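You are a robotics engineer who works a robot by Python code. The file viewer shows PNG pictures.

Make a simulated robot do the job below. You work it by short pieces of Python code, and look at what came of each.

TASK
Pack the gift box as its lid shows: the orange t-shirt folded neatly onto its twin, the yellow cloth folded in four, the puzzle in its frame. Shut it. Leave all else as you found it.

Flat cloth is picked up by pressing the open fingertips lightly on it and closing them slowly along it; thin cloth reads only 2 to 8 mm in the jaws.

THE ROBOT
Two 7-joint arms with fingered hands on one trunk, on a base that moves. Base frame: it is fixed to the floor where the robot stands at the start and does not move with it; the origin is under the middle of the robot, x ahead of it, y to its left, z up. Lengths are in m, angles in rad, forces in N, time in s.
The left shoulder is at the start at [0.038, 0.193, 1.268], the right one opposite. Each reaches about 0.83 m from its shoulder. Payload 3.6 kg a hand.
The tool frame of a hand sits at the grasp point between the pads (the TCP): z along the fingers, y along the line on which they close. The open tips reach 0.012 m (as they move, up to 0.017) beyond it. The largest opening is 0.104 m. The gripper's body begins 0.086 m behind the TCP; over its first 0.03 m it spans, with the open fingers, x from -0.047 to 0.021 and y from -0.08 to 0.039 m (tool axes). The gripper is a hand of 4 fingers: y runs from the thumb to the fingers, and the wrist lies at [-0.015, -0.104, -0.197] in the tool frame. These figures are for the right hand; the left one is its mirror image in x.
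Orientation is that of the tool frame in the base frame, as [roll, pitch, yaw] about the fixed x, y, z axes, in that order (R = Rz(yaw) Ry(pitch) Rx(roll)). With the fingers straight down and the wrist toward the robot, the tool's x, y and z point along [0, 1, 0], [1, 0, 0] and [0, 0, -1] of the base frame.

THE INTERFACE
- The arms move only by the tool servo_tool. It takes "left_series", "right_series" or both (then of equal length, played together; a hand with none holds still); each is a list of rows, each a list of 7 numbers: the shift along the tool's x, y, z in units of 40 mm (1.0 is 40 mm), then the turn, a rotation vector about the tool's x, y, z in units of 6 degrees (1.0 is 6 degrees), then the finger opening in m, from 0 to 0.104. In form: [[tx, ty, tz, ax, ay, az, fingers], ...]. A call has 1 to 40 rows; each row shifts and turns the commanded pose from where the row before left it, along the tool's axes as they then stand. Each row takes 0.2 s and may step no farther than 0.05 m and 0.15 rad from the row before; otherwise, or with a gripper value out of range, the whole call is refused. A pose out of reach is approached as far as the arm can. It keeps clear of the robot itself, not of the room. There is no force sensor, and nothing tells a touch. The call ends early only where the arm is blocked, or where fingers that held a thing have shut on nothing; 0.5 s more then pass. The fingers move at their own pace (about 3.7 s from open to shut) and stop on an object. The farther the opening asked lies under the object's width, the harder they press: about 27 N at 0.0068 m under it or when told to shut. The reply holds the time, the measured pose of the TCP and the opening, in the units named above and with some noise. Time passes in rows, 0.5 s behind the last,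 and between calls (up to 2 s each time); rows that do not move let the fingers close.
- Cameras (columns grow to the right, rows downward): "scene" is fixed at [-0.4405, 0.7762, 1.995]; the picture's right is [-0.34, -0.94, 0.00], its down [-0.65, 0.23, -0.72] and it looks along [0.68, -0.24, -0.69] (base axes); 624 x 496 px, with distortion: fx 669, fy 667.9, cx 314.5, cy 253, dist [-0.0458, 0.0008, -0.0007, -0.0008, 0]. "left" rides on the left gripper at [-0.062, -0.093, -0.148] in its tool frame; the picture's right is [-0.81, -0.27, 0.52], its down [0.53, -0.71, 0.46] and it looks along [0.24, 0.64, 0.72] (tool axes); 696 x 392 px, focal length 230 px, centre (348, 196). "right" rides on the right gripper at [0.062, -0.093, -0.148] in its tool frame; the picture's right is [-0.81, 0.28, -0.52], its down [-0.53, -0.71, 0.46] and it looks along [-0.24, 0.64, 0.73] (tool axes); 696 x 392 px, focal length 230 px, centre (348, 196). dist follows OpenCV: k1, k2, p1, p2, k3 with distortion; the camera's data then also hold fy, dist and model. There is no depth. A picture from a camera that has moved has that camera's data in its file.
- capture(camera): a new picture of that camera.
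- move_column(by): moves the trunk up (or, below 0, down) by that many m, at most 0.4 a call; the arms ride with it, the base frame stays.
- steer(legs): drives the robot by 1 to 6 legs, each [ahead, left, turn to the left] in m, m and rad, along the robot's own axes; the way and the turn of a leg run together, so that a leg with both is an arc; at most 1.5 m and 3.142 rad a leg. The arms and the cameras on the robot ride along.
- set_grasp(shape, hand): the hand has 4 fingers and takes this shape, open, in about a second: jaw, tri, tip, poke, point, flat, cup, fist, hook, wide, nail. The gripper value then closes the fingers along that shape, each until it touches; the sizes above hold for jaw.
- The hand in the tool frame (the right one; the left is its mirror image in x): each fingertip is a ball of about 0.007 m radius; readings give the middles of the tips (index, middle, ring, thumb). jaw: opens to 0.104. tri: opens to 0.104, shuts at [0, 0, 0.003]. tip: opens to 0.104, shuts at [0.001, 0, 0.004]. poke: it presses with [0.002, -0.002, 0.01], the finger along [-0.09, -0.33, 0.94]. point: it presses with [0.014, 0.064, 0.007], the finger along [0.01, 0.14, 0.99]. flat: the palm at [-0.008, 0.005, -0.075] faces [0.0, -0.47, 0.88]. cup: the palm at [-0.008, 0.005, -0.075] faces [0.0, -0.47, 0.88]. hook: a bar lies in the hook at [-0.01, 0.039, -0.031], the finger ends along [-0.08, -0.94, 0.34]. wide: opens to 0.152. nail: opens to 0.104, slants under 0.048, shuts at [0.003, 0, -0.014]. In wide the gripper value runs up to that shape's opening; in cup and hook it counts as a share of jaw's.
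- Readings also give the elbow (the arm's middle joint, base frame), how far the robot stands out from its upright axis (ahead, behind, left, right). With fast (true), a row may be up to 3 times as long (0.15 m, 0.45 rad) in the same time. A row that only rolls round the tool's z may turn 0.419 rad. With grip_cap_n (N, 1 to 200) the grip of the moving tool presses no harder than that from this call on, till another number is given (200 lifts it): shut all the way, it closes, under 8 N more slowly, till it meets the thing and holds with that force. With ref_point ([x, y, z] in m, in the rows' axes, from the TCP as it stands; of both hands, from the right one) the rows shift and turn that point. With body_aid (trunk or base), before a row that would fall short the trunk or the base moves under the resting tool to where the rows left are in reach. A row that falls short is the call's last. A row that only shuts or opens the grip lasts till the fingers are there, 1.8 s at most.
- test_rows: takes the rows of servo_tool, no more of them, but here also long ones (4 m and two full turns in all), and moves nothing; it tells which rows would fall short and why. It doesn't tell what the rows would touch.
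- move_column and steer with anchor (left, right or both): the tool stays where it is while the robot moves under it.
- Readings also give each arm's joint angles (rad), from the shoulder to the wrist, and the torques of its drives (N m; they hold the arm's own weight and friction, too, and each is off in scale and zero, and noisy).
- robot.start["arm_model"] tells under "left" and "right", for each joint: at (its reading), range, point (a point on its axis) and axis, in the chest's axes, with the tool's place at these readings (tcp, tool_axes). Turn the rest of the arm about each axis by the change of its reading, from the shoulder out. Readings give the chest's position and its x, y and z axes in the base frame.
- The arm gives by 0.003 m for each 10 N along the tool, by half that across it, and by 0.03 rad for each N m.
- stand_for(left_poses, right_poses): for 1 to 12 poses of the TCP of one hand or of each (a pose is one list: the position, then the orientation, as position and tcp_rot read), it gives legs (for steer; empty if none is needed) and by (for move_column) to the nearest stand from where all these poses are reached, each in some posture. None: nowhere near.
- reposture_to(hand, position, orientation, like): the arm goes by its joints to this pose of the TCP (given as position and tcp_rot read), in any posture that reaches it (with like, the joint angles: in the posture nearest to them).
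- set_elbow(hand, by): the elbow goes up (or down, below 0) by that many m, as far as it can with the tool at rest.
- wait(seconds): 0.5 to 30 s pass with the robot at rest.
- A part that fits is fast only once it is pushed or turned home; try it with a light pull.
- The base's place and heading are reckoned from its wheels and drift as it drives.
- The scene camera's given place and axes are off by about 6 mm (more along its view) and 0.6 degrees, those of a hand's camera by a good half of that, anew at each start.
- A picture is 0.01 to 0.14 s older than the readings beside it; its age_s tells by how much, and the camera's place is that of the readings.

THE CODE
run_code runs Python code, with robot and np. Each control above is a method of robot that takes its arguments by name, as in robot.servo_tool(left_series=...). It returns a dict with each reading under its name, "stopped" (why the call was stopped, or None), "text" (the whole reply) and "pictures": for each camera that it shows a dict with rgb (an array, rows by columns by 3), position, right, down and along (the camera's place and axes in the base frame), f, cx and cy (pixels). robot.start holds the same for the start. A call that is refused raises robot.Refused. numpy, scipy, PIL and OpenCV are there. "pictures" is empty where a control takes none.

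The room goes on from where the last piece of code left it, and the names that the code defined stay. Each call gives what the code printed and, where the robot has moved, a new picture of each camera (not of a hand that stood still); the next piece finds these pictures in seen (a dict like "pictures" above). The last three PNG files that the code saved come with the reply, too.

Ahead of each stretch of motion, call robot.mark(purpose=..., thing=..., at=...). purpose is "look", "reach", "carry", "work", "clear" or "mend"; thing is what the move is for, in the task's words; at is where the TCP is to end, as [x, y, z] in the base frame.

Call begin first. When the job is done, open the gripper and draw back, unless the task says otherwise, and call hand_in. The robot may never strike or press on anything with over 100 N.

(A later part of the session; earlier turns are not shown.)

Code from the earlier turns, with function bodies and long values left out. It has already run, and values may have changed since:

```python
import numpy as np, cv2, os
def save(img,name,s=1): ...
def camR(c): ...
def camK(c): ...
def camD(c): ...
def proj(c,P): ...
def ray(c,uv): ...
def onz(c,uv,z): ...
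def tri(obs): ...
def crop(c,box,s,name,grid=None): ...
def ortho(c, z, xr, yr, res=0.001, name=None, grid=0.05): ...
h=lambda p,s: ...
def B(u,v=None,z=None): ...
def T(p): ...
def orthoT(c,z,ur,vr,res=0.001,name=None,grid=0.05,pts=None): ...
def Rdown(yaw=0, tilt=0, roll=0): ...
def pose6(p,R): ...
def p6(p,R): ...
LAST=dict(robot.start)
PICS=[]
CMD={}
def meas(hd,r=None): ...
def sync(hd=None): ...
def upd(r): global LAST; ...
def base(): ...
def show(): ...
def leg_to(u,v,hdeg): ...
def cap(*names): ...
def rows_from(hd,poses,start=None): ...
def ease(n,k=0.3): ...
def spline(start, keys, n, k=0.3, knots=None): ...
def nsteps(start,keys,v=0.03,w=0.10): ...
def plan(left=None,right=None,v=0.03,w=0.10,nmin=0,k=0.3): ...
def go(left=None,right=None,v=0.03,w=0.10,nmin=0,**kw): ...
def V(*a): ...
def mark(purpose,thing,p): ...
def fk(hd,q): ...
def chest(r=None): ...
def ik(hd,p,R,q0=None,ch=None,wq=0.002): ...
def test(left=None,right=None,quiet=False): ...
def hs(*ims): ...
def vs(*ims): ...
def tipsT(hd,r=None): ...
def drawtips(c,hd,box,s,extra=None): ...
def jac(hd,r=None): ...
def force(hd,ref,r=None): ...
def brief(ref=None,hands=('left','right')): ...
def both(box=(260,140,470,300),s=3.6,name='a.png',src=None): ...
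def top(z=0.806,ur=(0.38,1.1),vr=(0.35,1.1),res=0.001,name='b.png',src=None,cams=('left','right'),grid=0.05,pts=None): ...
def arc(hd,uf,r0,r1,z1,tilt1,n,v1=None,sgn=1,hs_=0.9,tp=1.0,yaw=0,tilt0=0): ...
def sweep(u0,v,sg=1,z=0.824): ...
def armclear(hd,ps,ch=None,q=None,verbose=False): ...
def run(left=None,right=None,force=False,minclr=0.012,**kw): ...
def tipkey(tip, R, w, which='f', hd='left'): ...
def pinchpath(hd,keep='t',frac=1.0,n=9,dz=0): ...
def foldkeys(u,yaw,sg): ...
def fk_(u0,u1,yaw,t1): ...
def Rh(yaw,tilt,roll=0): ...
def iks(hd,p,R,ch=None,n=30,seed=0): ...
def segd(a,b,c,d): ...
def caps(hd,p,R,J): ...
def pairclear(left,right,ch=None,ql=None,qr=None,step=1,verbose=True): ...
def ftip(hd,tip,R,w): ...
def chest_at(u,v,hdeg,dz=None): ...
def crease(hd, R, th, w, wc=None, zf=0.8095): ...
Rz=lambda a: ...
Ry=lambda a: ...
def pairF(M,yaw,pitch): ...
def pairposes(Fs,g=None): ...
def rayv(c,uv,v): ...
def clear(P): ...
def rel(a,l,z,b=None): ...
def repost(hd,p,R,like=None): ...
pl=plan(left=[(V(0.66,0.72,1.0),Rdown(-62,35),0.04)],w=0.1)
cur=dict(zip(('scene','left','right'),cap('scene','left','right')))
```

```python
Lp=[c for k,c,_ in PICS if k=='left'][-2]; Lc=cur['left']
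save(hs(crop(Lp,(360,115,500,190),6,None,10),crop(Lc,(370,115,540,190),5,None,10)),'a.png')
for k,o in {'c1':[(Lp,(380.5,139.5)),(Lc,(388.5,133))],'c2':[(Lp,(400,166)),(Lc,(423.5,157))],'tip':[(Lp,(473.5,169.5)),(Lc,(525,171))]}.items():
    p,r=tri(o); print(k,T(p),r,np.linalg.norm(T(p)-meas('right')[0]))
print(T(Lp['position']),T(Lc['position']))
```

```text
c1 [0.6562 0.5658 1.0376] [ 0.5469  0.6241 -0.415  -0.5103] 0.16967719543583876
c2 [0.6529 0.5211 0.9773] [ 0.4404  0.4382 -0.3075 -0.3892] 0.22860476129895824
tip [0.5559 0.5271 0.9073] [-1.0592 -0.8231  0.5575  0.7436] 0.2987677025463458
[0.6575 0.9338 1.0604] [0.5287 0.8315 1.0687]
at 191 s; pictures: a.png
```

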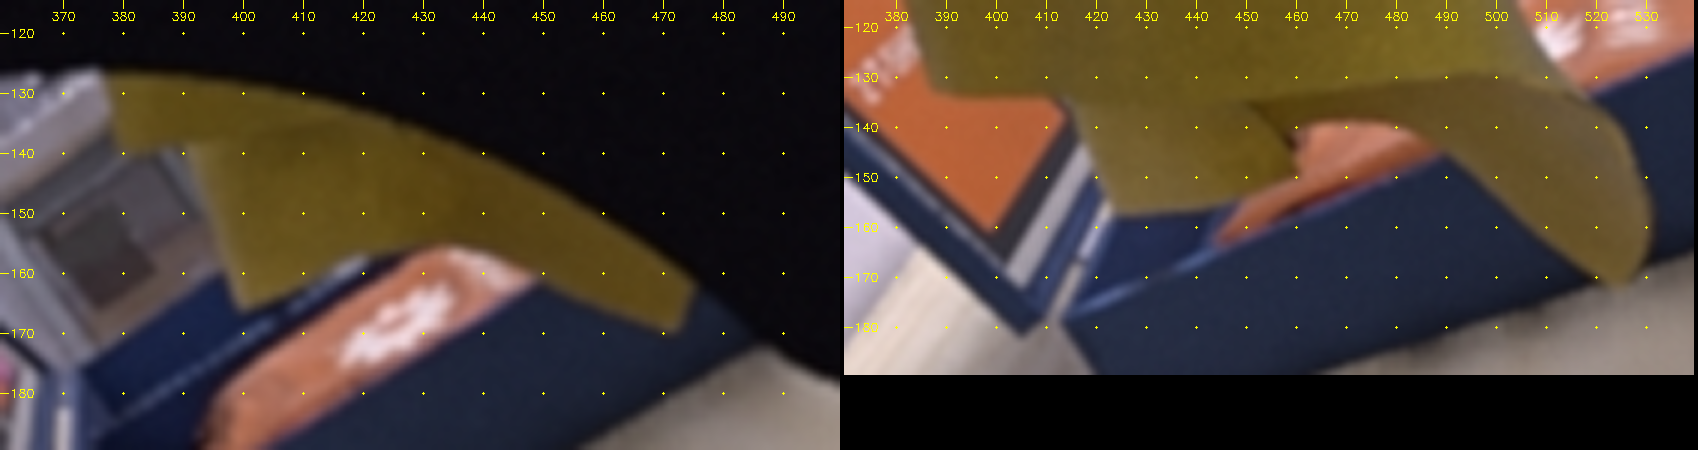

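```python
GLc=Rh(-65,0,-40)
mark('reach','yellow cloth',V(0.665,0.585,0.995))
pl=plan(right=[(V(0.55,0.56,1.20),Rdown(110,12),0)],left=[(V(0.68,0.66,1.0),Rh(-64,15,-22),0.05),(V(0.675,0.59,0.995),GLc,0.05)],w=0.08)
test(**pl); w,_,_=pairclear(pl['left'],pl['right'],step=3)
```

```text
TEST: every row is in reach
[0.66 0.72 1.  ] [ 0.79  0.55 -0.14  1.78  1.52 -1.17 -0.77] 0.000 | [0.61 0.55 1.2 ] [ 1.45  0.36 -0.28  1.75  1.61 -1.73 -0.4 ] 0.000 gap 0.182 3 4 env 0.141
[0.67 0.7  1.  ] [ 0.97  0.52 -0.26  1.63  1.51 -1.31 -0.66] 0.000 | [0.6  0.55 1.2 ] [ 1.47  0.35 -0.29  1.73  1.66 -1.78 -0.43] 0.000 gap 0.167 3 4 env 0.152
[0.68 0.67 1.  ] [ 1.17  0.43 -0.38  1.41  1.5  -1.47 -0.57] 0.000 | [0.58 0.55 1.2 ] [ 1.5   0.33 -0.32  1.72  1.71 -1.84 -0.46] 0.000 gap 0.156 3 4 env 0.179
[0.68 0.64 1.  ] [ 1.29  0.32 -0.47  1.22  1.49 -1.57 -0.48] 0.000 | [0.57 0.56 1.2 ] [ 1.52  0.31 -0.34  1.71  1.75 -1.89 -0.49] 0.000 gap 0.152 3 4 env 0.187
[0.68 0.6  1.  ] [ 1.4   0.21 -0.53  1.    1.48 -1.64 -0.42] 0.000 | [0.56 0.56 1.2 ] [ 1.55  0.29 -0.36  1.7   1.8  -1.94 -0.51] 0.000 gap 0.133 5 4 env 0.192
[0.68 0.59 1.  ] [ 1.44  0.16 -0.55  0.89  1.48 -1.67 -0.4 ] 0.000 | [0.55 0.56 1.2 ] [ 1.56  0.27 -0.37  1.7   1.81 -1.96 -0.52] 0.000 gap 0.128 5 4 env 0.194
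at 191 s; pictures: scene
```

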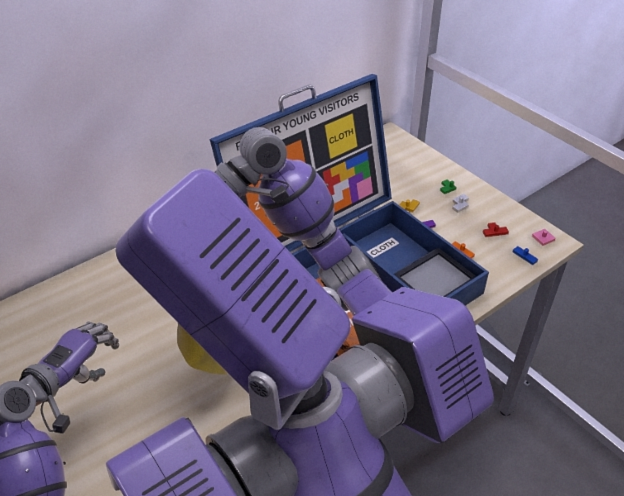

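```python
go(right=[(V(0.55,0.56,1.20),Rdown(108,18),0)],left=[(V(0.67,0.665,1.0),Rh(-64,15,-22),0.05)],w=0.07); upd(robot.wait(seconds=1.0))
La=cap('left')
go(left=[(V(0.675,0.59,0.995),GLc,0.05)],w=0.08); Lb=cap('left'); show()
save(hs(crop(La,(330,0,696,330),2.2,None,20),crop(Lb,(330,30,696,360),2.2,None,20)),'a.png')
```

```text
left p [0.6749 0.5895 0.9948] err [-0.1 -0.5 -0.2] rot err [-0.2  0.1  0.1] w 0.0473 elbow [0.48  0.823 1.094] q [ 1.44  0.16 -0.58  0.89  1.51 -1.66 -0.4 ]
right p [0.5499 0.5595 1.1999] err [-0.1 -0.5 -0.1] rot err [ 0.   0.2 -0.1] w 0.0002 elbow [0.472 0.279 1.14 ] q [ 1.57  0.45 -0.5   1.72  1.96 -1.73 -0.57]
t 196.8 base [ 0.1443  0.5952 -0.1529] chest [0.1795 0.5958 1.2349] pitch 22.5 [-0.456, 0.08] [0.67, 0.26, 0.3, 0.39]
at 197 s; pictures: scene, right, left, a.png
```

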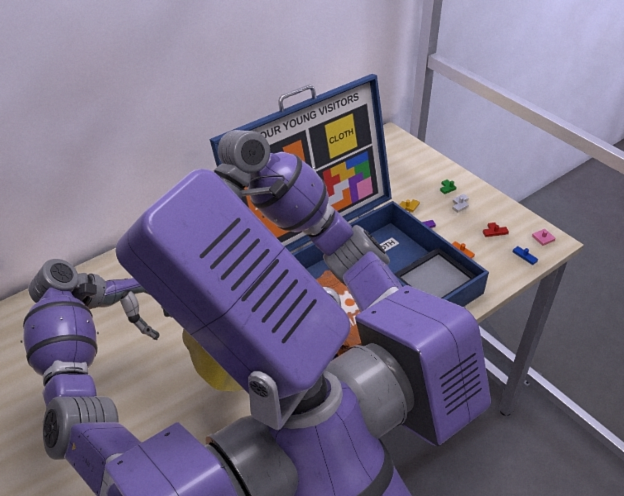

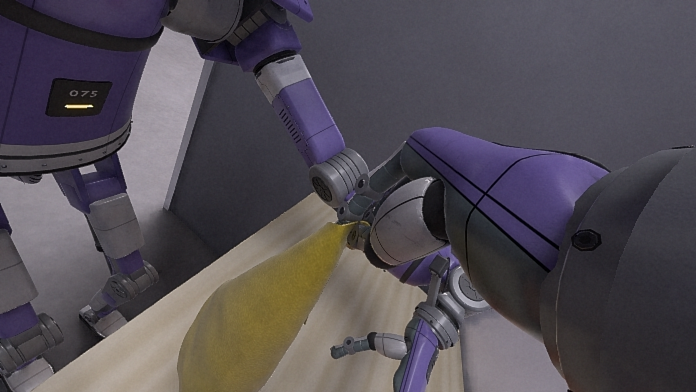

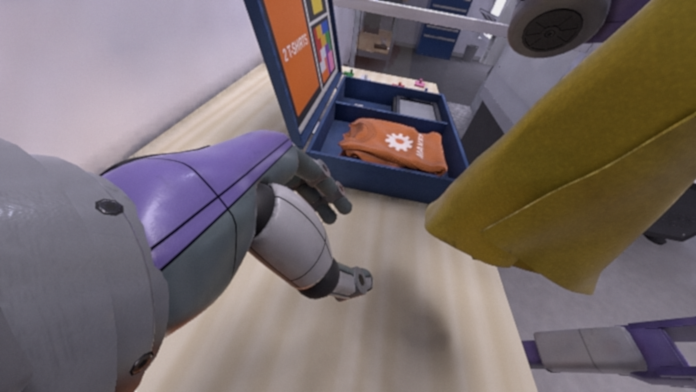

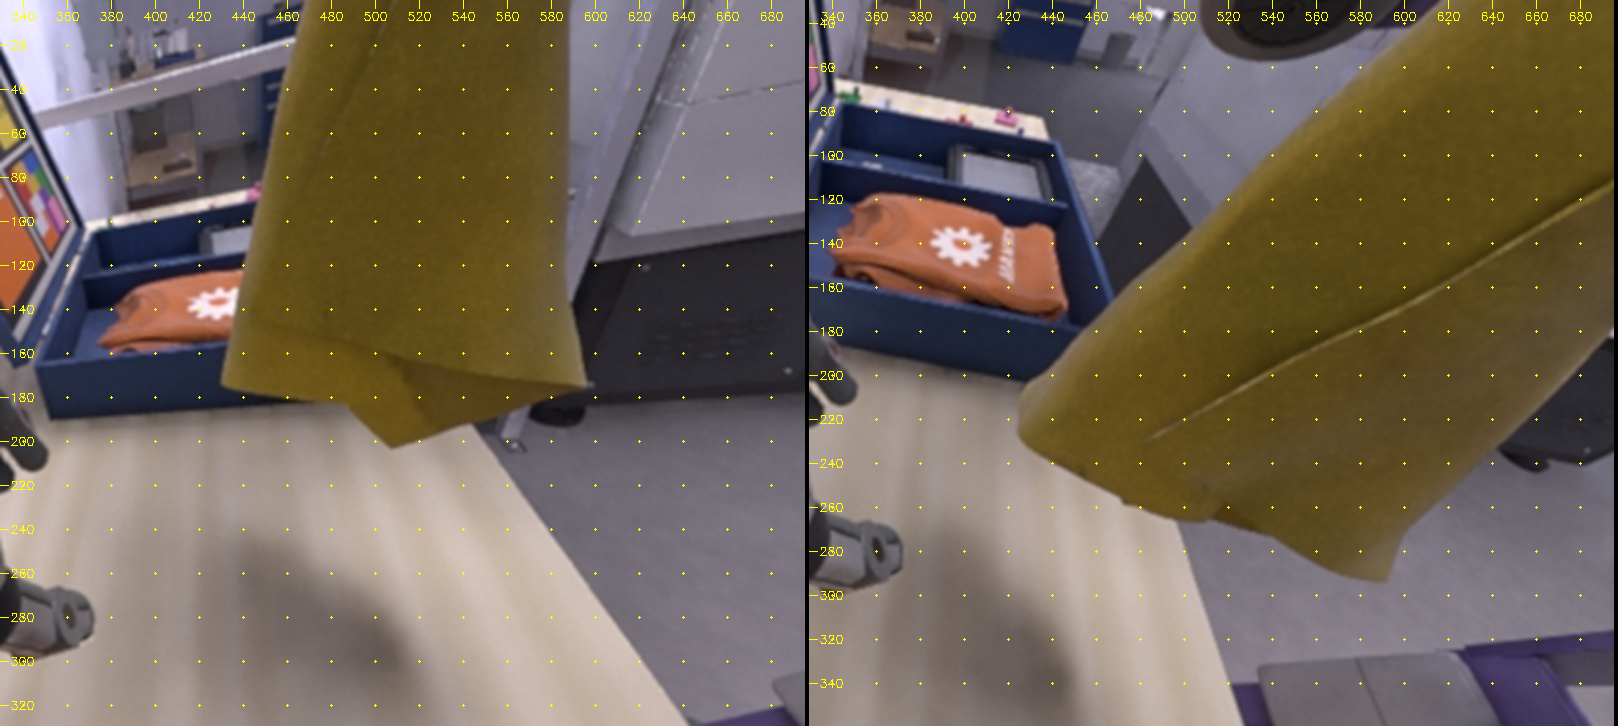

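```python
g=meas('right')[0]
save(hs(crop(La,(420,110,610,215),4.2,None,10),crop(Lb,(410,190,610,305),4,None,10)),'a.png')
for k,o in {'c1':[(La,(447,142)),(Lb,(482.5,229.5))],'tip':[(La,(508,203)),(Lb,(592,294))],'B?':[(La,(488,183)),(Lb,(512,266))]}.items():
    p,r=tri(o); d=T(p)-g; print(k,T(p),r,'dist %.3f ang %.0f rad %.3f'%(np.linalg.norm(d),np.degrees(np.arctan2(d[1],d[0])),np.hypot(d[0],d[1])))
```

```text
c1 [0.5903 0.5893 1.0368] [-0.0802  0.1508  0.1031 -0.0895] dist 0.171 ang 36 rad 0.050
tip [0.5476 0.6309 1.0285] [ 15.3802 -30.8516 -21.7436  19.5027] dist 0.186 ang 92 rad 0.071
B? [0.5546 0.5936 1.0021] [ 4.184  -7.4212 -5.7816  4.863 ] dist 0.201 ang 82 rad 0.034
at 197 s; pictures: a.png
```

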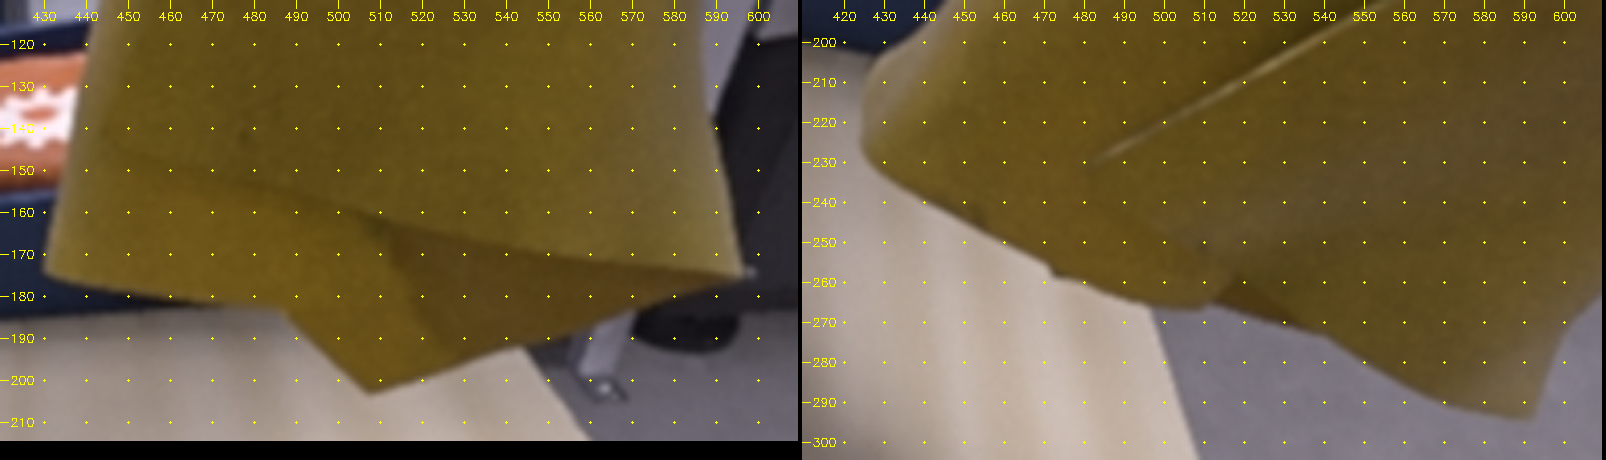

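```python
mark('carry','yellow cloth',V(0.45,0.665,0.835))
pl=plan(left=[(V(0.70,0.70,1.0),Rh(-60,5,-25),0.045),(V(0.63,0.84,0.97),Rh(-50,-8,0),0.04)],w=0.09)
run(**pl)
pl=plan(right=[(V(0.66,0.555,1.15),Rdown(108,18),0),(V(0.715,0.55,1.105),Rdown(108,18),0)],v=0.02)
p2=spline(pl['right'][-1],[(V(0.68,0.566,1.06),Rdown(108,16),0),(V(0.58,0.61,0.955),Rdown(108,12),0),(V(0.49,0.65,0.87),Rdown(105,6),0),(V(0.45,0.665,0.835),Rdown(100,0),0)],22,0.15)
ps=pl['right']+p2; test(right=ps); pairclear([CMD['left']]*len(ps),ps,step=5)
run(right=ps); show()
cur=dict(zip(('scene','left','right'),cap('scene','left','right'))); top(src=cur,ur=(0.38,0.82),vr=(0.42,0.86),res=0.0006,z=0.806,grid=0.02)
```

```text
TEST: every row is in reach
[0.63 0.84 0.97] [ 1.04  0.88 -0.45  1.82  1.26 -1.5  -0.32] 0.000 | [0.61 0.56 1.18] [ 1.61  0.39 -0.56  1.43  1.89 -1.77 -0.8 ] 0.000 gap 0.233 3 4 env 0.111
[0.63 0.84 0.97] [ 1.04  0.88 -0.45  1.82  1.26 -1.5  -0.32] 0.000 | [0.69 0.55 1.13] [ 1.7   0.27 -0.64  0.93  1.78 -1.81 -1.18] 0.000 gap 0.227 3 4 env 0.105
[0.63 0.84 0.97] [ 1.04  0.88 -0.45  1.82  1.26 -1.5  -0.32] 0.000 | [0.7  0.55 1.09] [ 1.68  0.25 -0.67  0.84  1.75 -1.78 -1.27] 0.000 gap 0.221 3 4 env 0.088
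[0.63 0.84 0.97] [ 1.04  0.88 -0.45  1.82  1.26 -1.5  -0.32] 0.000 | [0.64 0.58 1.01] [ 1.39  0.35 -0.7   1.34  1.69 -1.62 -1.09] 0.000 gap 0.184 3 4 env 0.111
[0.63 0.84 0.97] [ 1.04  0.88 -0.45  1.82  1.26 -1.5  -0.32] 0.000 | [0.57 0.62 0.94] [ 1.17  0.4  -0.78  1.66  1.54 -1.47 -0.96] 0.000 gap 0.165 3 3 env 0.095
[0.63 0.84 0.97] [ 1.04  0.88 -0.45  1.82  1.26 -1.5  -0.32] 0.000 | [0.5  0.65 0.88] [ 0.99  0.4  -0.91  1.86  1.28 -1.35 -0.8 ] 0.000 gap 0.173 4 3 env 0.073
[0.63 0.84 0.97] [ 1.04  0.88 -0.45  1.82  1.26 -1.5  -0.32] 0.000 | [0.45 0.66 0.84] [ 0.88  0.36 -1.02  1.97  0.99 -1.33 -0.59] 0.000 gap 0.188 4 3 env 0.072
left p [0.6301 0.8393 0.9705] err [ 0.1 -0.7  0.5] rot err [0.1 0.2 0. ] w 0.0397 elbow [0.348 1.021 1.078] q [ 1.05  0.88 -0.45  1.82  1.26 -1.5  -0.31]
right p [0.4502 0.6641 0.8352] err [ 0.2 -0.9  0.2] rot err [-0.   0.1  0.1] w 0.0002 elbow [0.362 0.307 0.979] q [ 0.93  0.39 -1.08  1.96  1.02 -1.28 -0.56]
t 207.5 base [ 0.1443  0.5952 -0.1529] chest [0.1796 0.5957 1.2348] pitch 22.5 [-0.456, 0.08] [0.56, 0.26, 0.5, 0.36]
at 208 s; pictures: scene, right, left, b.png
```

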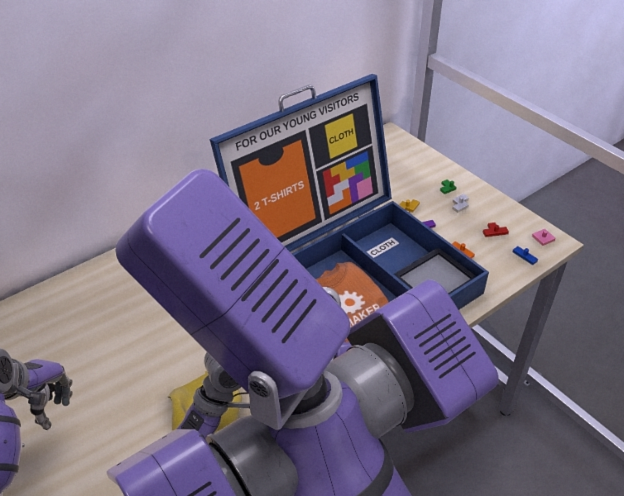

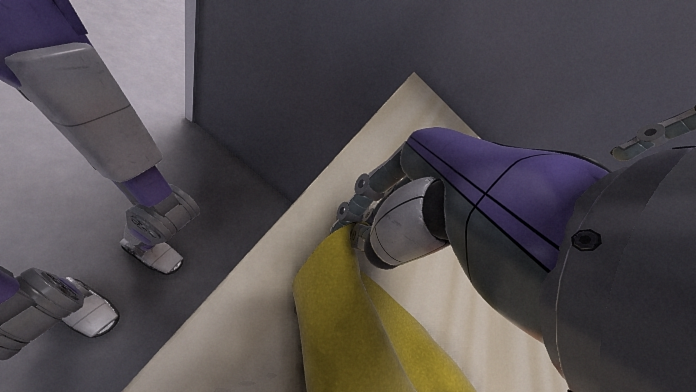

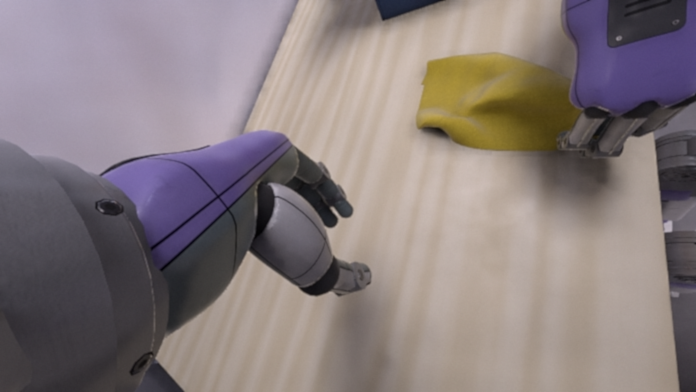

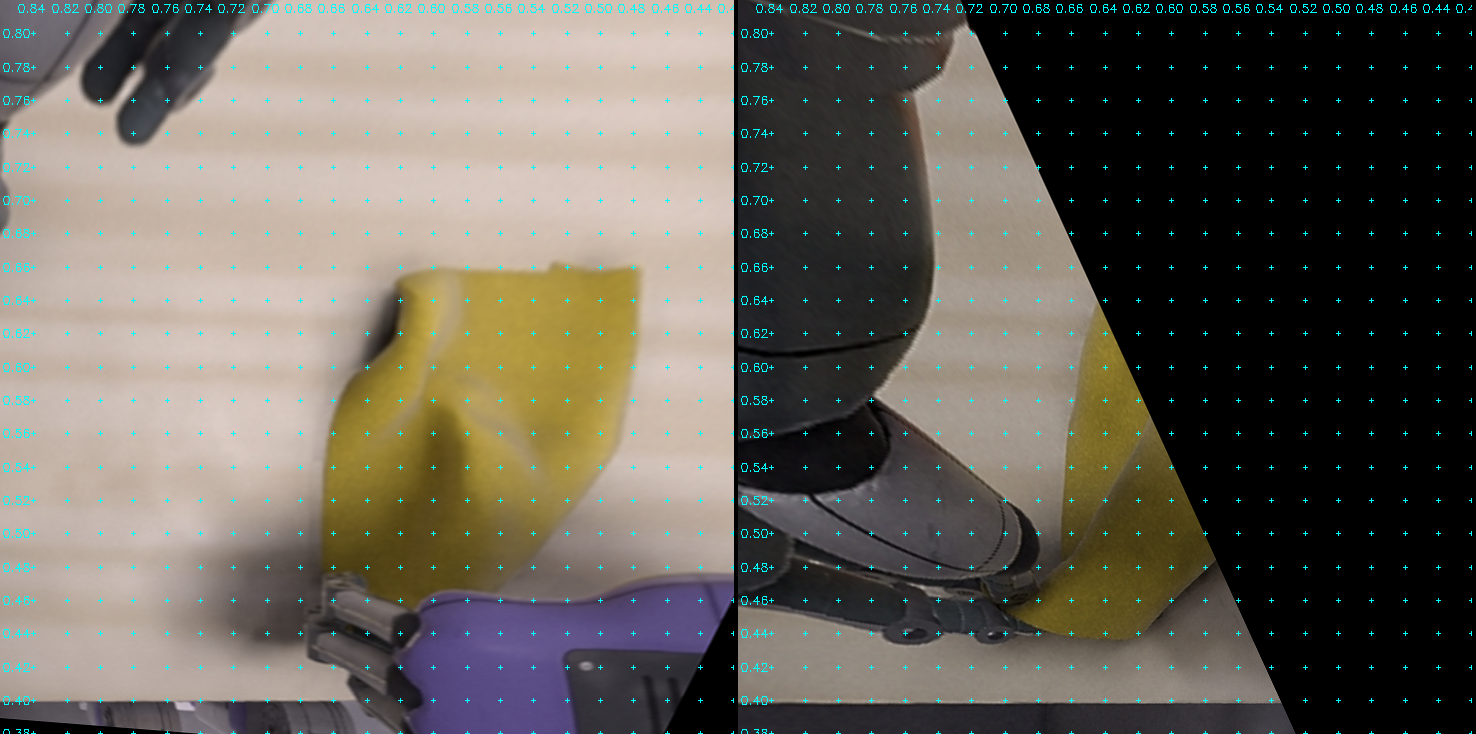

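```python
def enh(im):
    im=im.astype(float); lo,hi=np.percentile(im,1),np.percentile(im,99); return ((im-lo)/(hi-lo)*255).clip(0,255).astype(np.uint8)
def avg(name,n=4):
    cs=[cap(name) for i in range(n)]; c=dict(cs[-1]); c['rgb']=np.mean([x['rgb'] for x in cs],0).round().astype(np.uint8); return c
Lk,Rk=avg('left'),avg('right')
save(hs(enh(crop(Lk,(400,35,600,170),4.5,None)),enh(crop(Rk,(280,210,490,392),3.3,None))),'a.png')
```

```text
at 208 s; pictures: a.png
```

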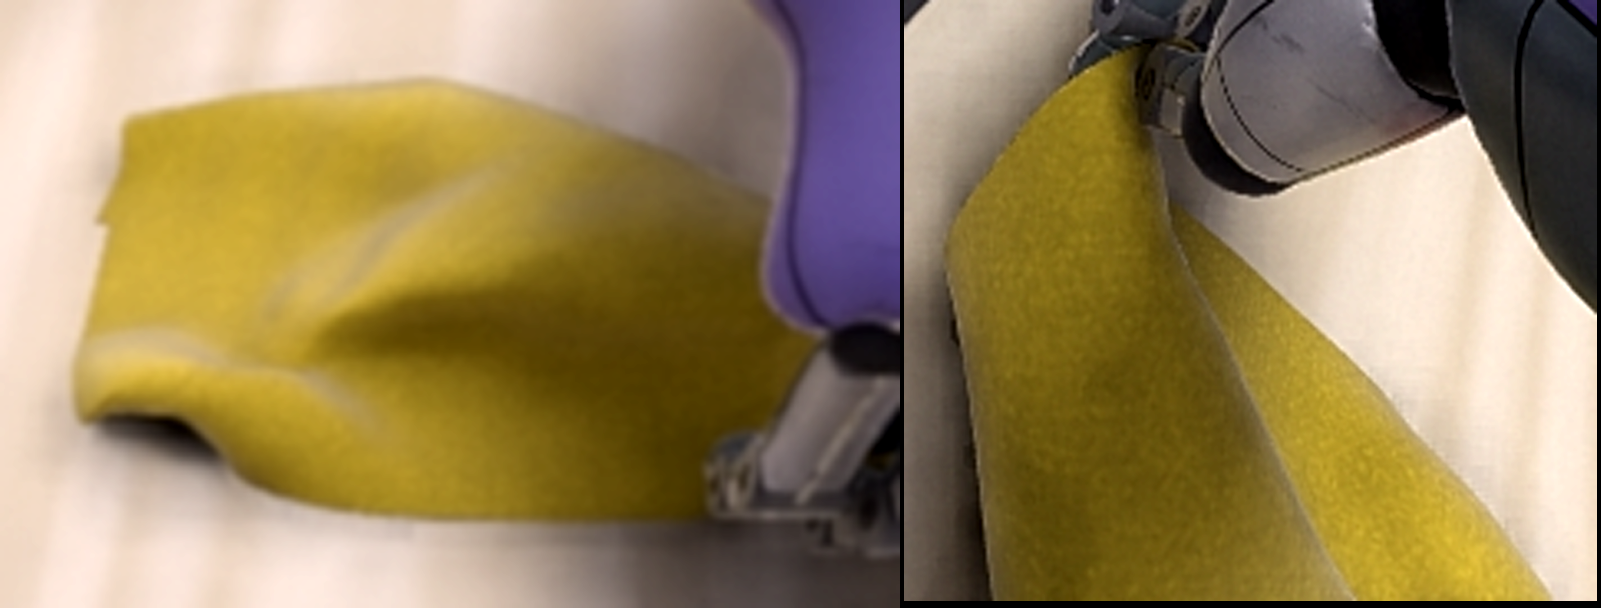

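```python
mark('reach','yellow cloth',V(0.69,0.665,0.90))
pl=plan(left=[(V(0.69,0.665,0.90),Rh(-60,-15,0),0.04)],w=0.09); pairclear(pl['left'],[CMD['right']]*len(pl['left']),step=4)
run(**pl); Lk2=avg('left'); save(enh(crop(Lk2,(330,80,650,340),4,None)),'a.png'); orthoT(Lk2,0.812,(0.42,0.72),(0.42,0.74),0.0004,'b.png',0.02);
```

```text
[0.63 0.83 0.97] [ 1.06  0.86 -0.47  1.81  1.25 -1.5  -0.31] 0.000 | [0.45 0.66 0.84] [ 0.93  0.39 -1.08  1.97  1.02 -1.28 -0.55] 0.000 gap 0.184 4 3 env 0.071
[0.66 0.74 0.93] [ 1.19  0.59 -0.67  1.65  1.07 -1.53 -0.3 ] 0.000 | [0.45 0.66 0.84] [ 0.93  0.39 -1.08  1.97  1.02 -1.28 -0.55] 0.000 gap 0.141 5 1 env 0.071
[0.69 0.66 0.9 ] [ 1.29  0.36 -0.8   1.4   0.97 -1.49 -0.35] 0.000 | [0.45 0.66 0.84] [ 0.93  0.39 -1.08  1.97  1.02 -1.28 -0.55] 0.000 gap 0.094 5 1 env 0.071
at 210 s; pictures: scene, left, a.png, b.png
```

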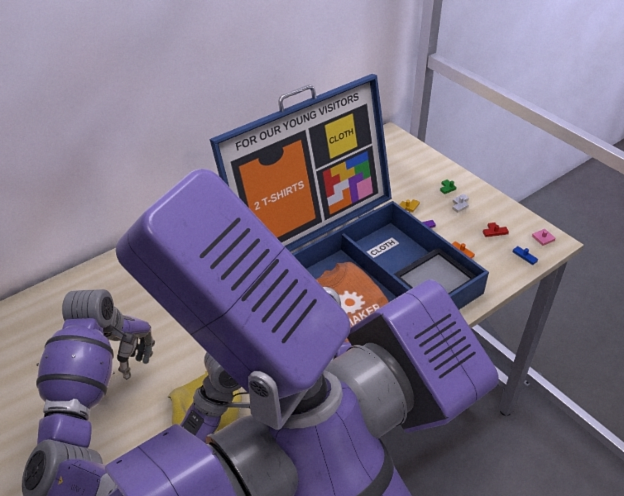

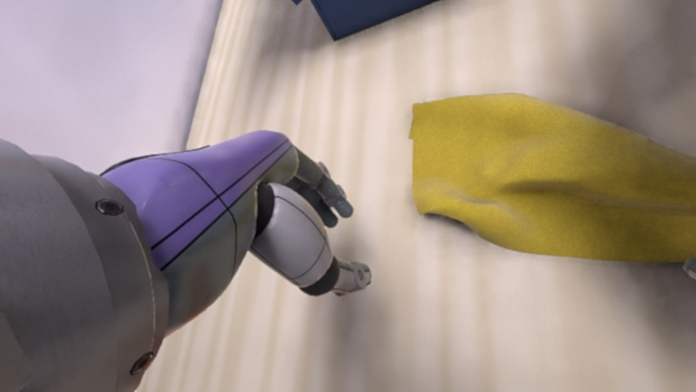

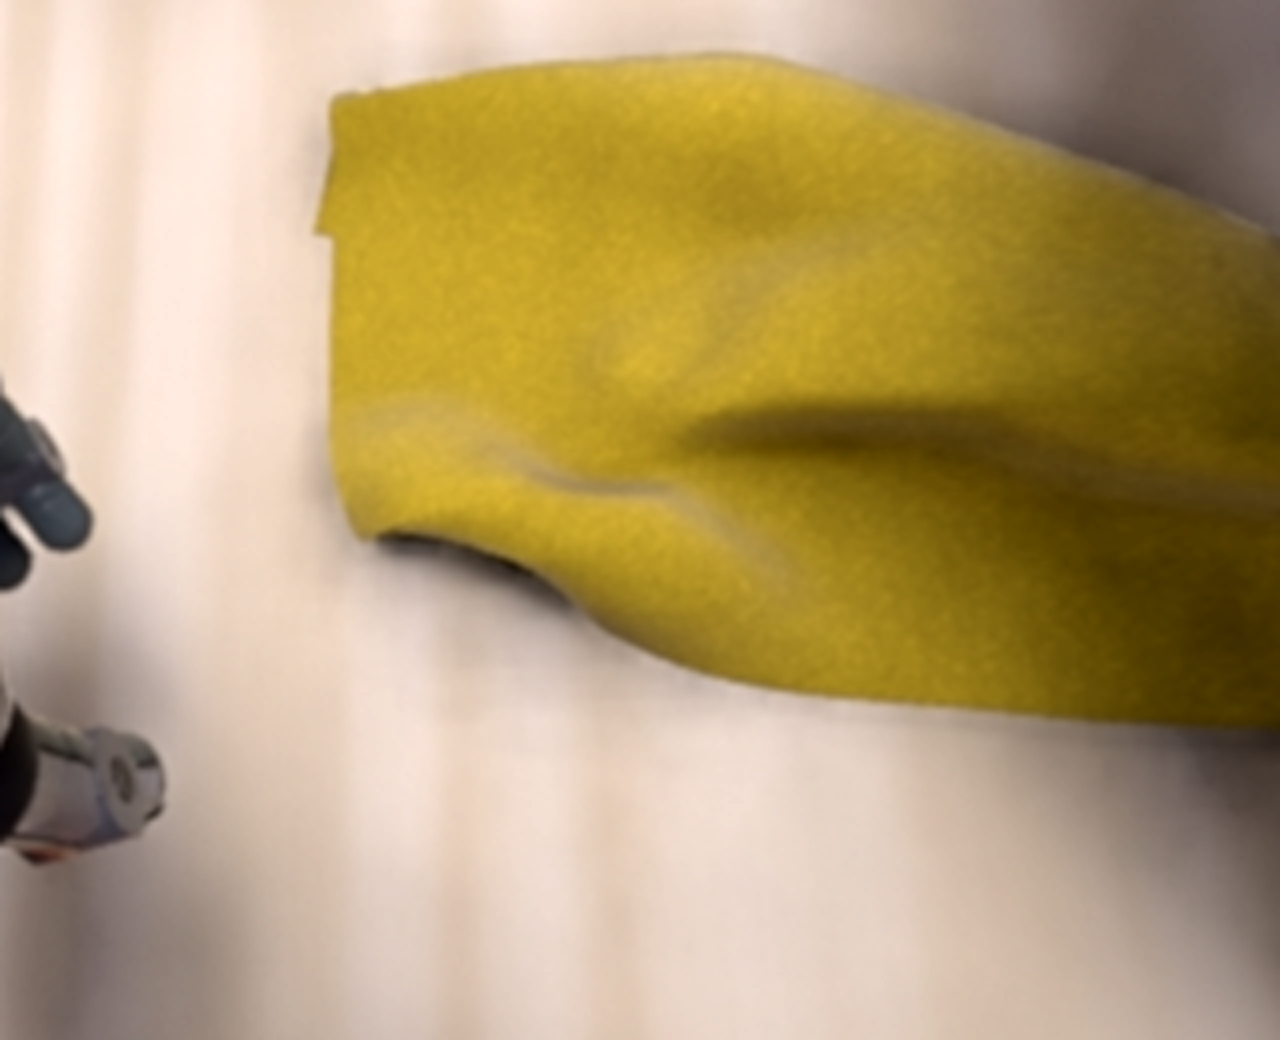

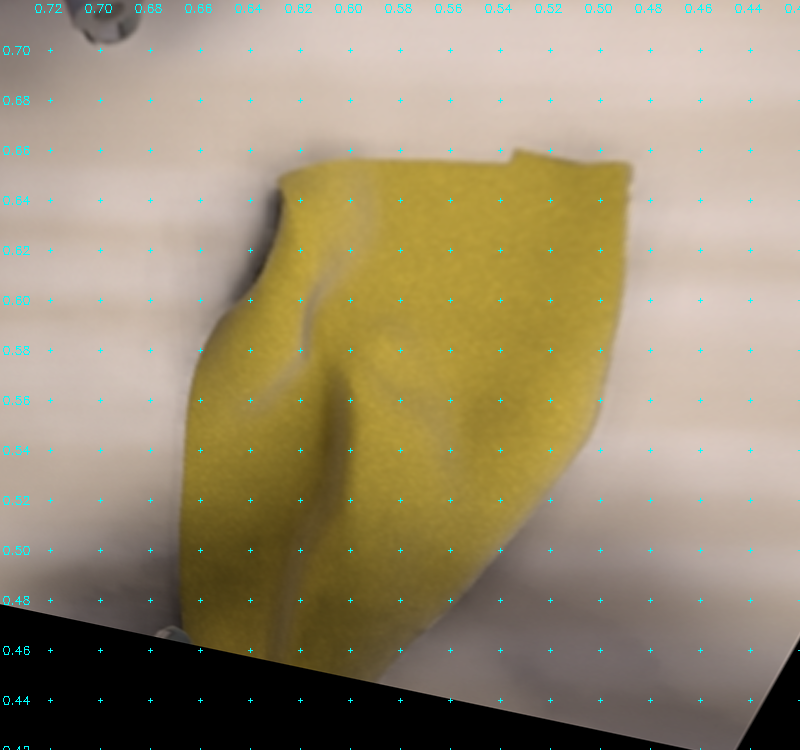

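```python
for k,o in {'B':[(Lk,(418.5,127.5)),(Lk2,(420,214.5))],'rightcorner':[(Lk,(427.5,60.5)),(Lk2,(413,103.5))],'poke':[(Lk,(421.5,84)),(Lk2,(408.5,138))]}.items():
    p,r=tri(o); print(k,T(p),r)
GLb=Rdown(-90,4)
pl=plan(left=[(V(0.64,0.63,0.85),Rdown(-86,2),0.036),(V(0.632,0.625,0.83),GLb,0.036)],v=0.02); pairclear(pl['left'],[CMD['right']]*len(pl['left']),step=4)
run(**pl); c=cap('left'); save(hs(drawtips(c,'left',(300,160,460,320),5),orthoT(c,0.81,(0.56,0.70),(0.55,0.70),0.0002,None,0.02,pts=tipsT('left'))),'a.png')
```

```text
B [0.647  0.6301 0.8186] [-0.5142  0.1323  0.3328 -0.1446]
rightcorner [0.6523 0.4963 0.8237] [ 0.401  -0.1962 -0.2668  0.1797]
poke [0.6602 0.5332 0.8101] [-0.1758  0.0633  0.1184 -0.064 ]
[0.69 0.66 0.9 ] [ 1.28  0.36 -0.8   1.41  0.98 -1.49 -0.37] 0.000 | [0.45 0.66 0.84] [ 0.93  0.39 -1.08  1.97  1.01 -1.28 -0.55] 0.000 gap 0.093 5 1 env 0.071
[0.65 0.64 0.87] [ 1.13  0.41 -0.75  1.49  1.15 -1.36 -0.69] 0.000 | [0.45 0.66 0.84] [ 0.93  0.39 -1.08  1.97  1.01 -1.28 -0.55] 0.000 gap 0.082 5 2 env 0.071
[0.63 0.62 0.83] [ 1.04  0.39 -0.73  1.4   1.29 -1.3  -1.03] 0.000 | [0.45 0.66 0.84] [ 0.93  0.39 -1.08  1.97  1.01 -1.28 -0.55] 0.000 gap 0.069 5 3 env 0.071
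at 212 s; pictures: scene, left, a.png
```

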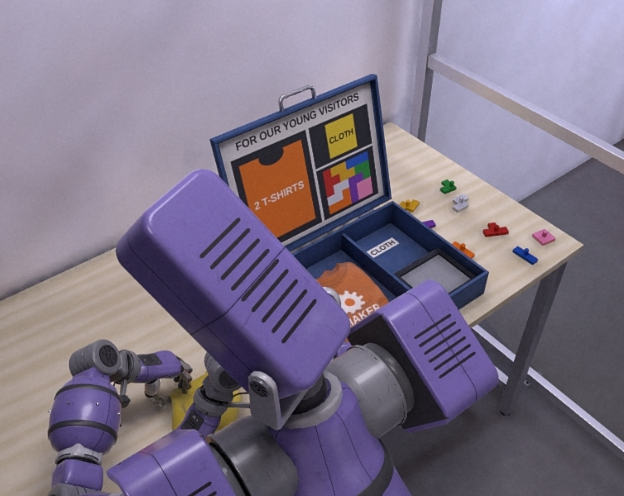

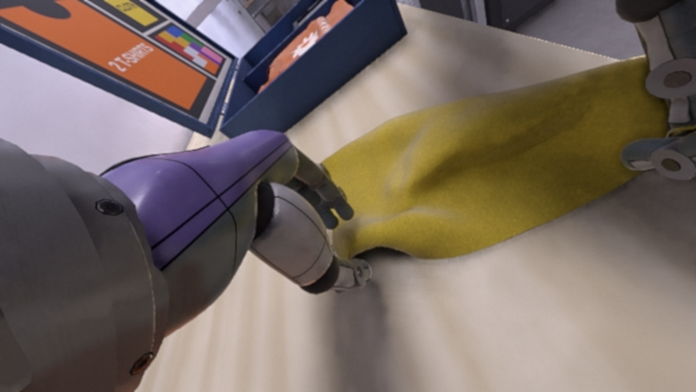

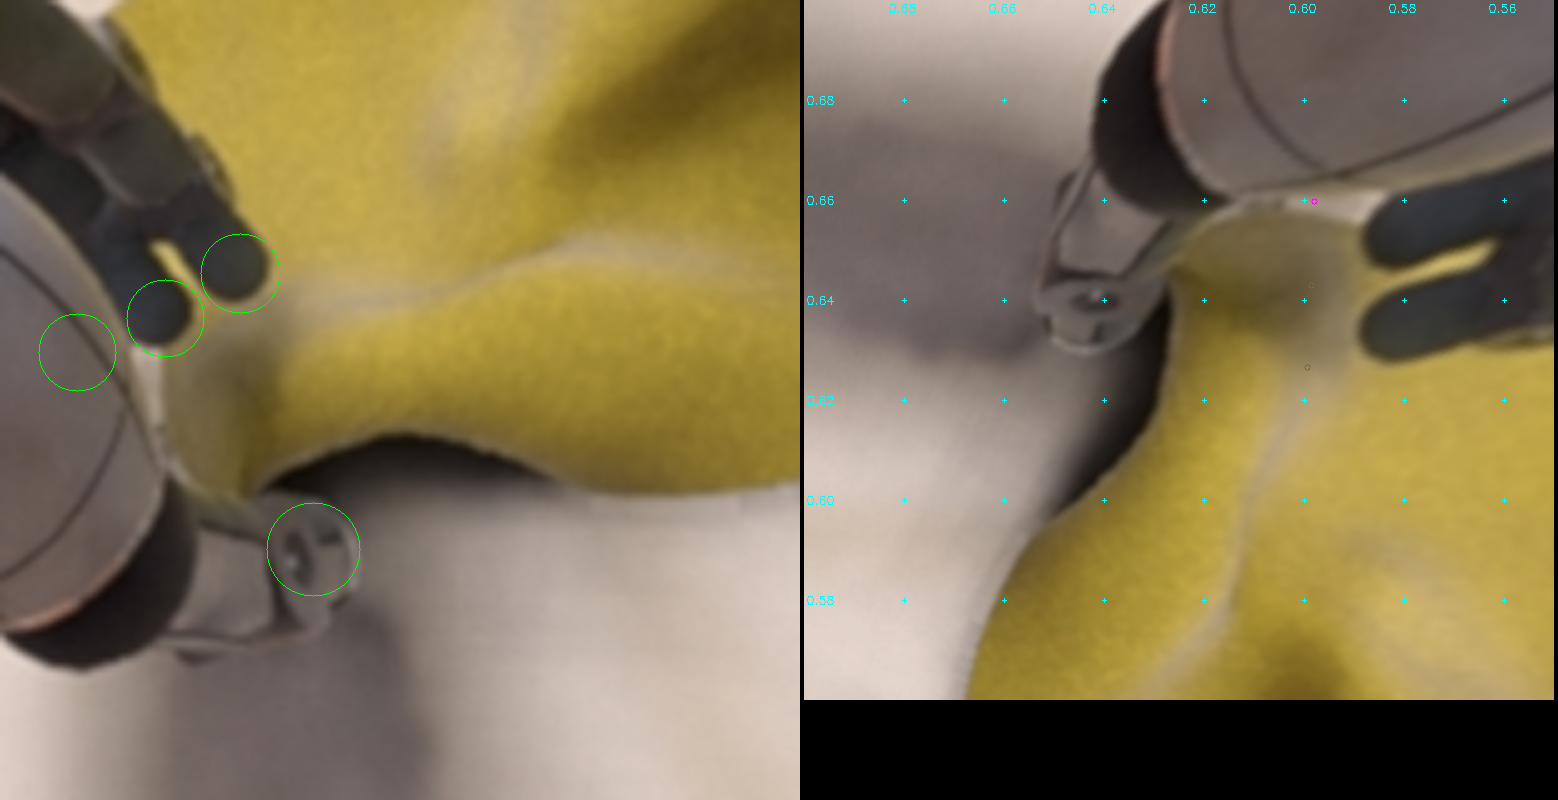

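```python
GLb=Rdown(-90,10)
def thumbtable(R,fxy,w,wc=None,zt=0.8092):
    y=R[:,1]; t=V(fxy[0],fxy[1],0)-y*(w+0.014); t[2]=zt
    k=tipkey(t,R,w,'t'); return (k[0],R,w if wc is None else wc)
fx=(0.631,0.598); ref=LAST
go(left=[thumbtable(GLb,fx,0.036)],v=0.006); brief(ref,['left'])
mark('work','yellow cloth',V(0.631,0.607,0.814))
run(left=[thumbtable(GLb,(0.631,0.598+0.006*(0.036-w)/0.036),w) for w in (0.032,0.028,0.024,0.02,0.016,0.012)]+[thumbtable(GLb,(0.631,0.603),w,0) for w in (0.008,0.004,0.002,0.002)]); brief(ref,['left'])
go(left=[(V(0.645,0.625,0.86),Rdown(-90,6),0)],v=0.012); brief(ref,['left']); print(LAST['left_fingertips'])
c=cap('left'); crop(c,(280,80,696,350),3.2,'a.png');
```

```text
left [0.6313 0.6227 0.8178] err [ 0.3 -0.6  0.3] w 0.0348 F [ 0.9 -0.1  0.1] tipz [0.8117 0.8114 0.8159 0.803 ]
left [0.6308 0.6107 0.8145] err [-0.2 -0.9 -0. ] w 0.0066 F [0.7 0.4 0.6] tipz [0.8064 0.8066 0.8091 0.8084]
left [0.645  0.6244 0.86  ] err [-0.  -0.6 -0. ] w 0.0034 F [-0.5 -0.7 -0.4] tipz [0.851  0.8502 0.8528 0.8542]
[[-0.0049, 0.0097, 0.003], [0.0126, 0.0112, 0.004], [0.028, 0.0062, 0.0009], [0.004, 0.0026, -0.0009]]
at 218 s; pictures: scene, left, a.png
```

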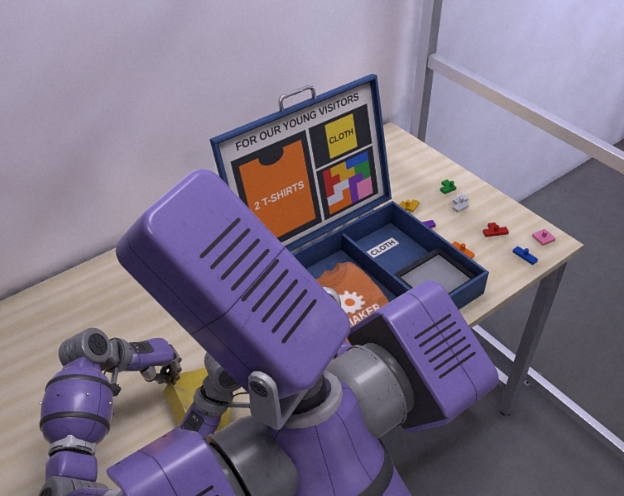

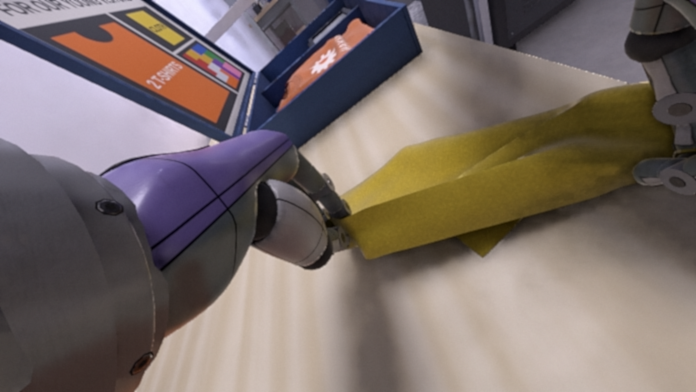

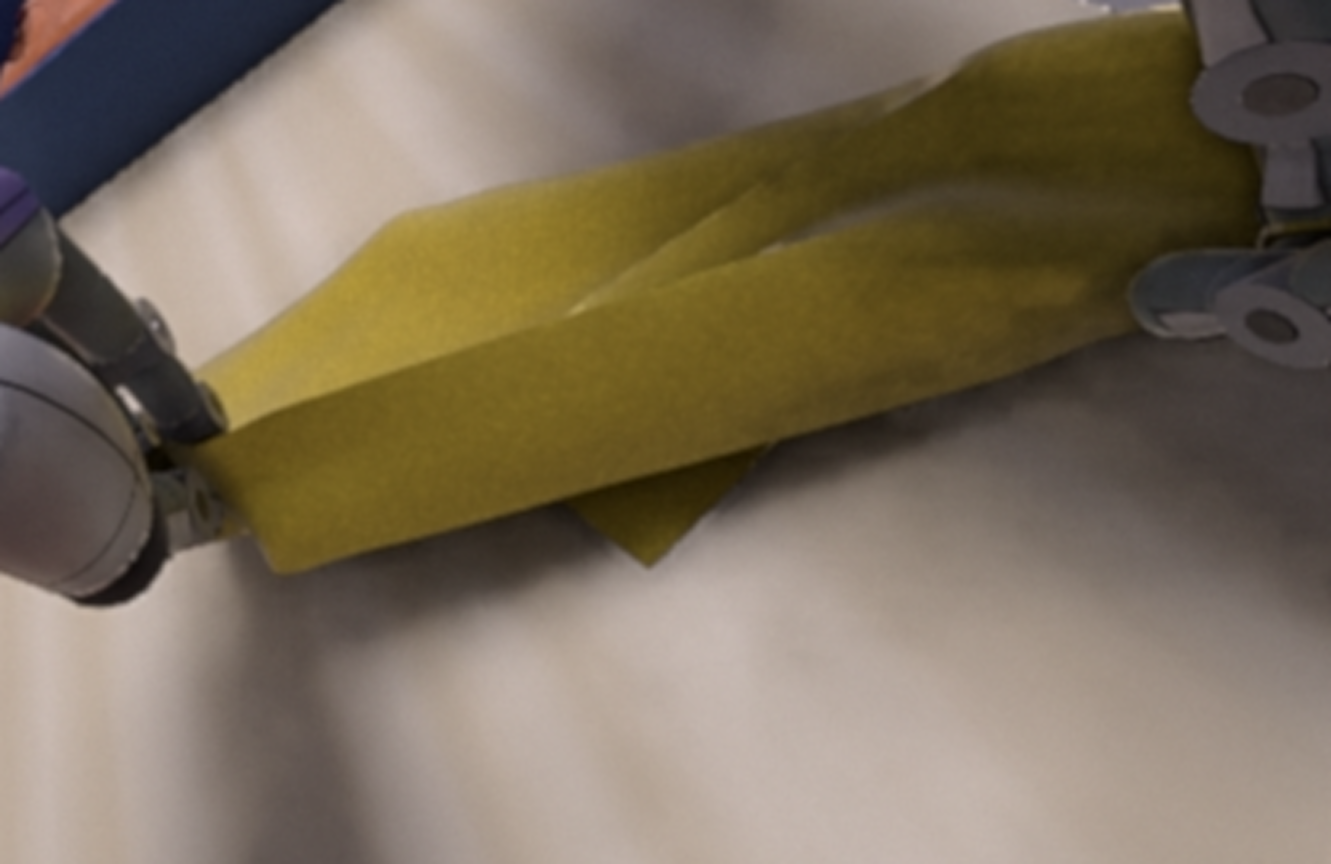

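```python
mark('work','yellow cloth',V(0.675,0.63,1.03))
pl=plan(left=[(V(0.655,0.628,0.92),Rdown(-88,5),0),(V(0.675,0.63,1.03),Rdown(-80,5),0)],right=[(V(0.455,0.65,0.92),Rdown(96,0),0),(V(0.472,0.63,1.03),Rdown(90,0),0)],v=0.025)
test(**pl); pairclear(pl['left'],pl['right'],step=4)
run(**pl); upd(robot.wait(seconds=0.5)); show()
cur=dict(zip(('left','right'),cap('left','right'))); save(vs(crop(cur['left'],(0,0,696,392),1.6,None),crop(cur['right'],(0,0,696,392),1.6,None)),'a.png')
```

```text
TEST: every row is in reach
[0.65 0.63 0.9 ] [ 1.15  0.4  -0.7   1.45  1.35 -1.38 -0.93] 0.000 | [0.45 0.66 0.88] [ 0.98  0.41 -1.04  2.07  1.04 -1.36 -0.45] 0.000 gap 0.096 5 3 env 0.073
[0.67 0.63 0.98] [ 1.28  0.41 -0.66  1.53  1.36 -1.47 -0.72] 0.000 | [0.46 0.64 0.97] [ 1.13  0.41 -0.91  2.22  1.17 -1.53 -0.22] 0.000 gap 0.096 5 3 env 0.087
[0.68 0.63 1.03] [ 1.37  0.41 -0.64  1.54  1.36 -1.53 -0.6 ] 0.000 | [0.47 0.63 1.03] [ 1.26  0.39 -0.81  2.24  1.29 -1.62 -0.08] 0.000 gap 0.090 5 3 env 0.113
left p [0.6751 0.6294 1.0298] err [ 0.1 -0.6 -0.2] rot err [ 0.  -0.1 -0. ] w 0.0034 elbow [0.456 0.893 1.082] q [ 1.37  0.4  -0.63  1.54  1.35 -1.53 -0.6 ]
right p [0.4722 0.6294 1.03  ] err [ 0.2 -0.6 -0. ] rot err [0.2 0.2 0.1] w 0.0002 elbow [0.434 0.303 1.049] q [ 1.25  0.39 -0.8   2.24  1.3  -1.63 -0.09]
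t 221.0 base [ 0.1443  0.5952 -0.1529] chest [0.1796 0.5957 1.2348] pitch 22.5 [-0.456, 0.08] [0.58, 0.26, 0.38, 0.36]
at 221 s; pictures: scene, right, left, a.png
```

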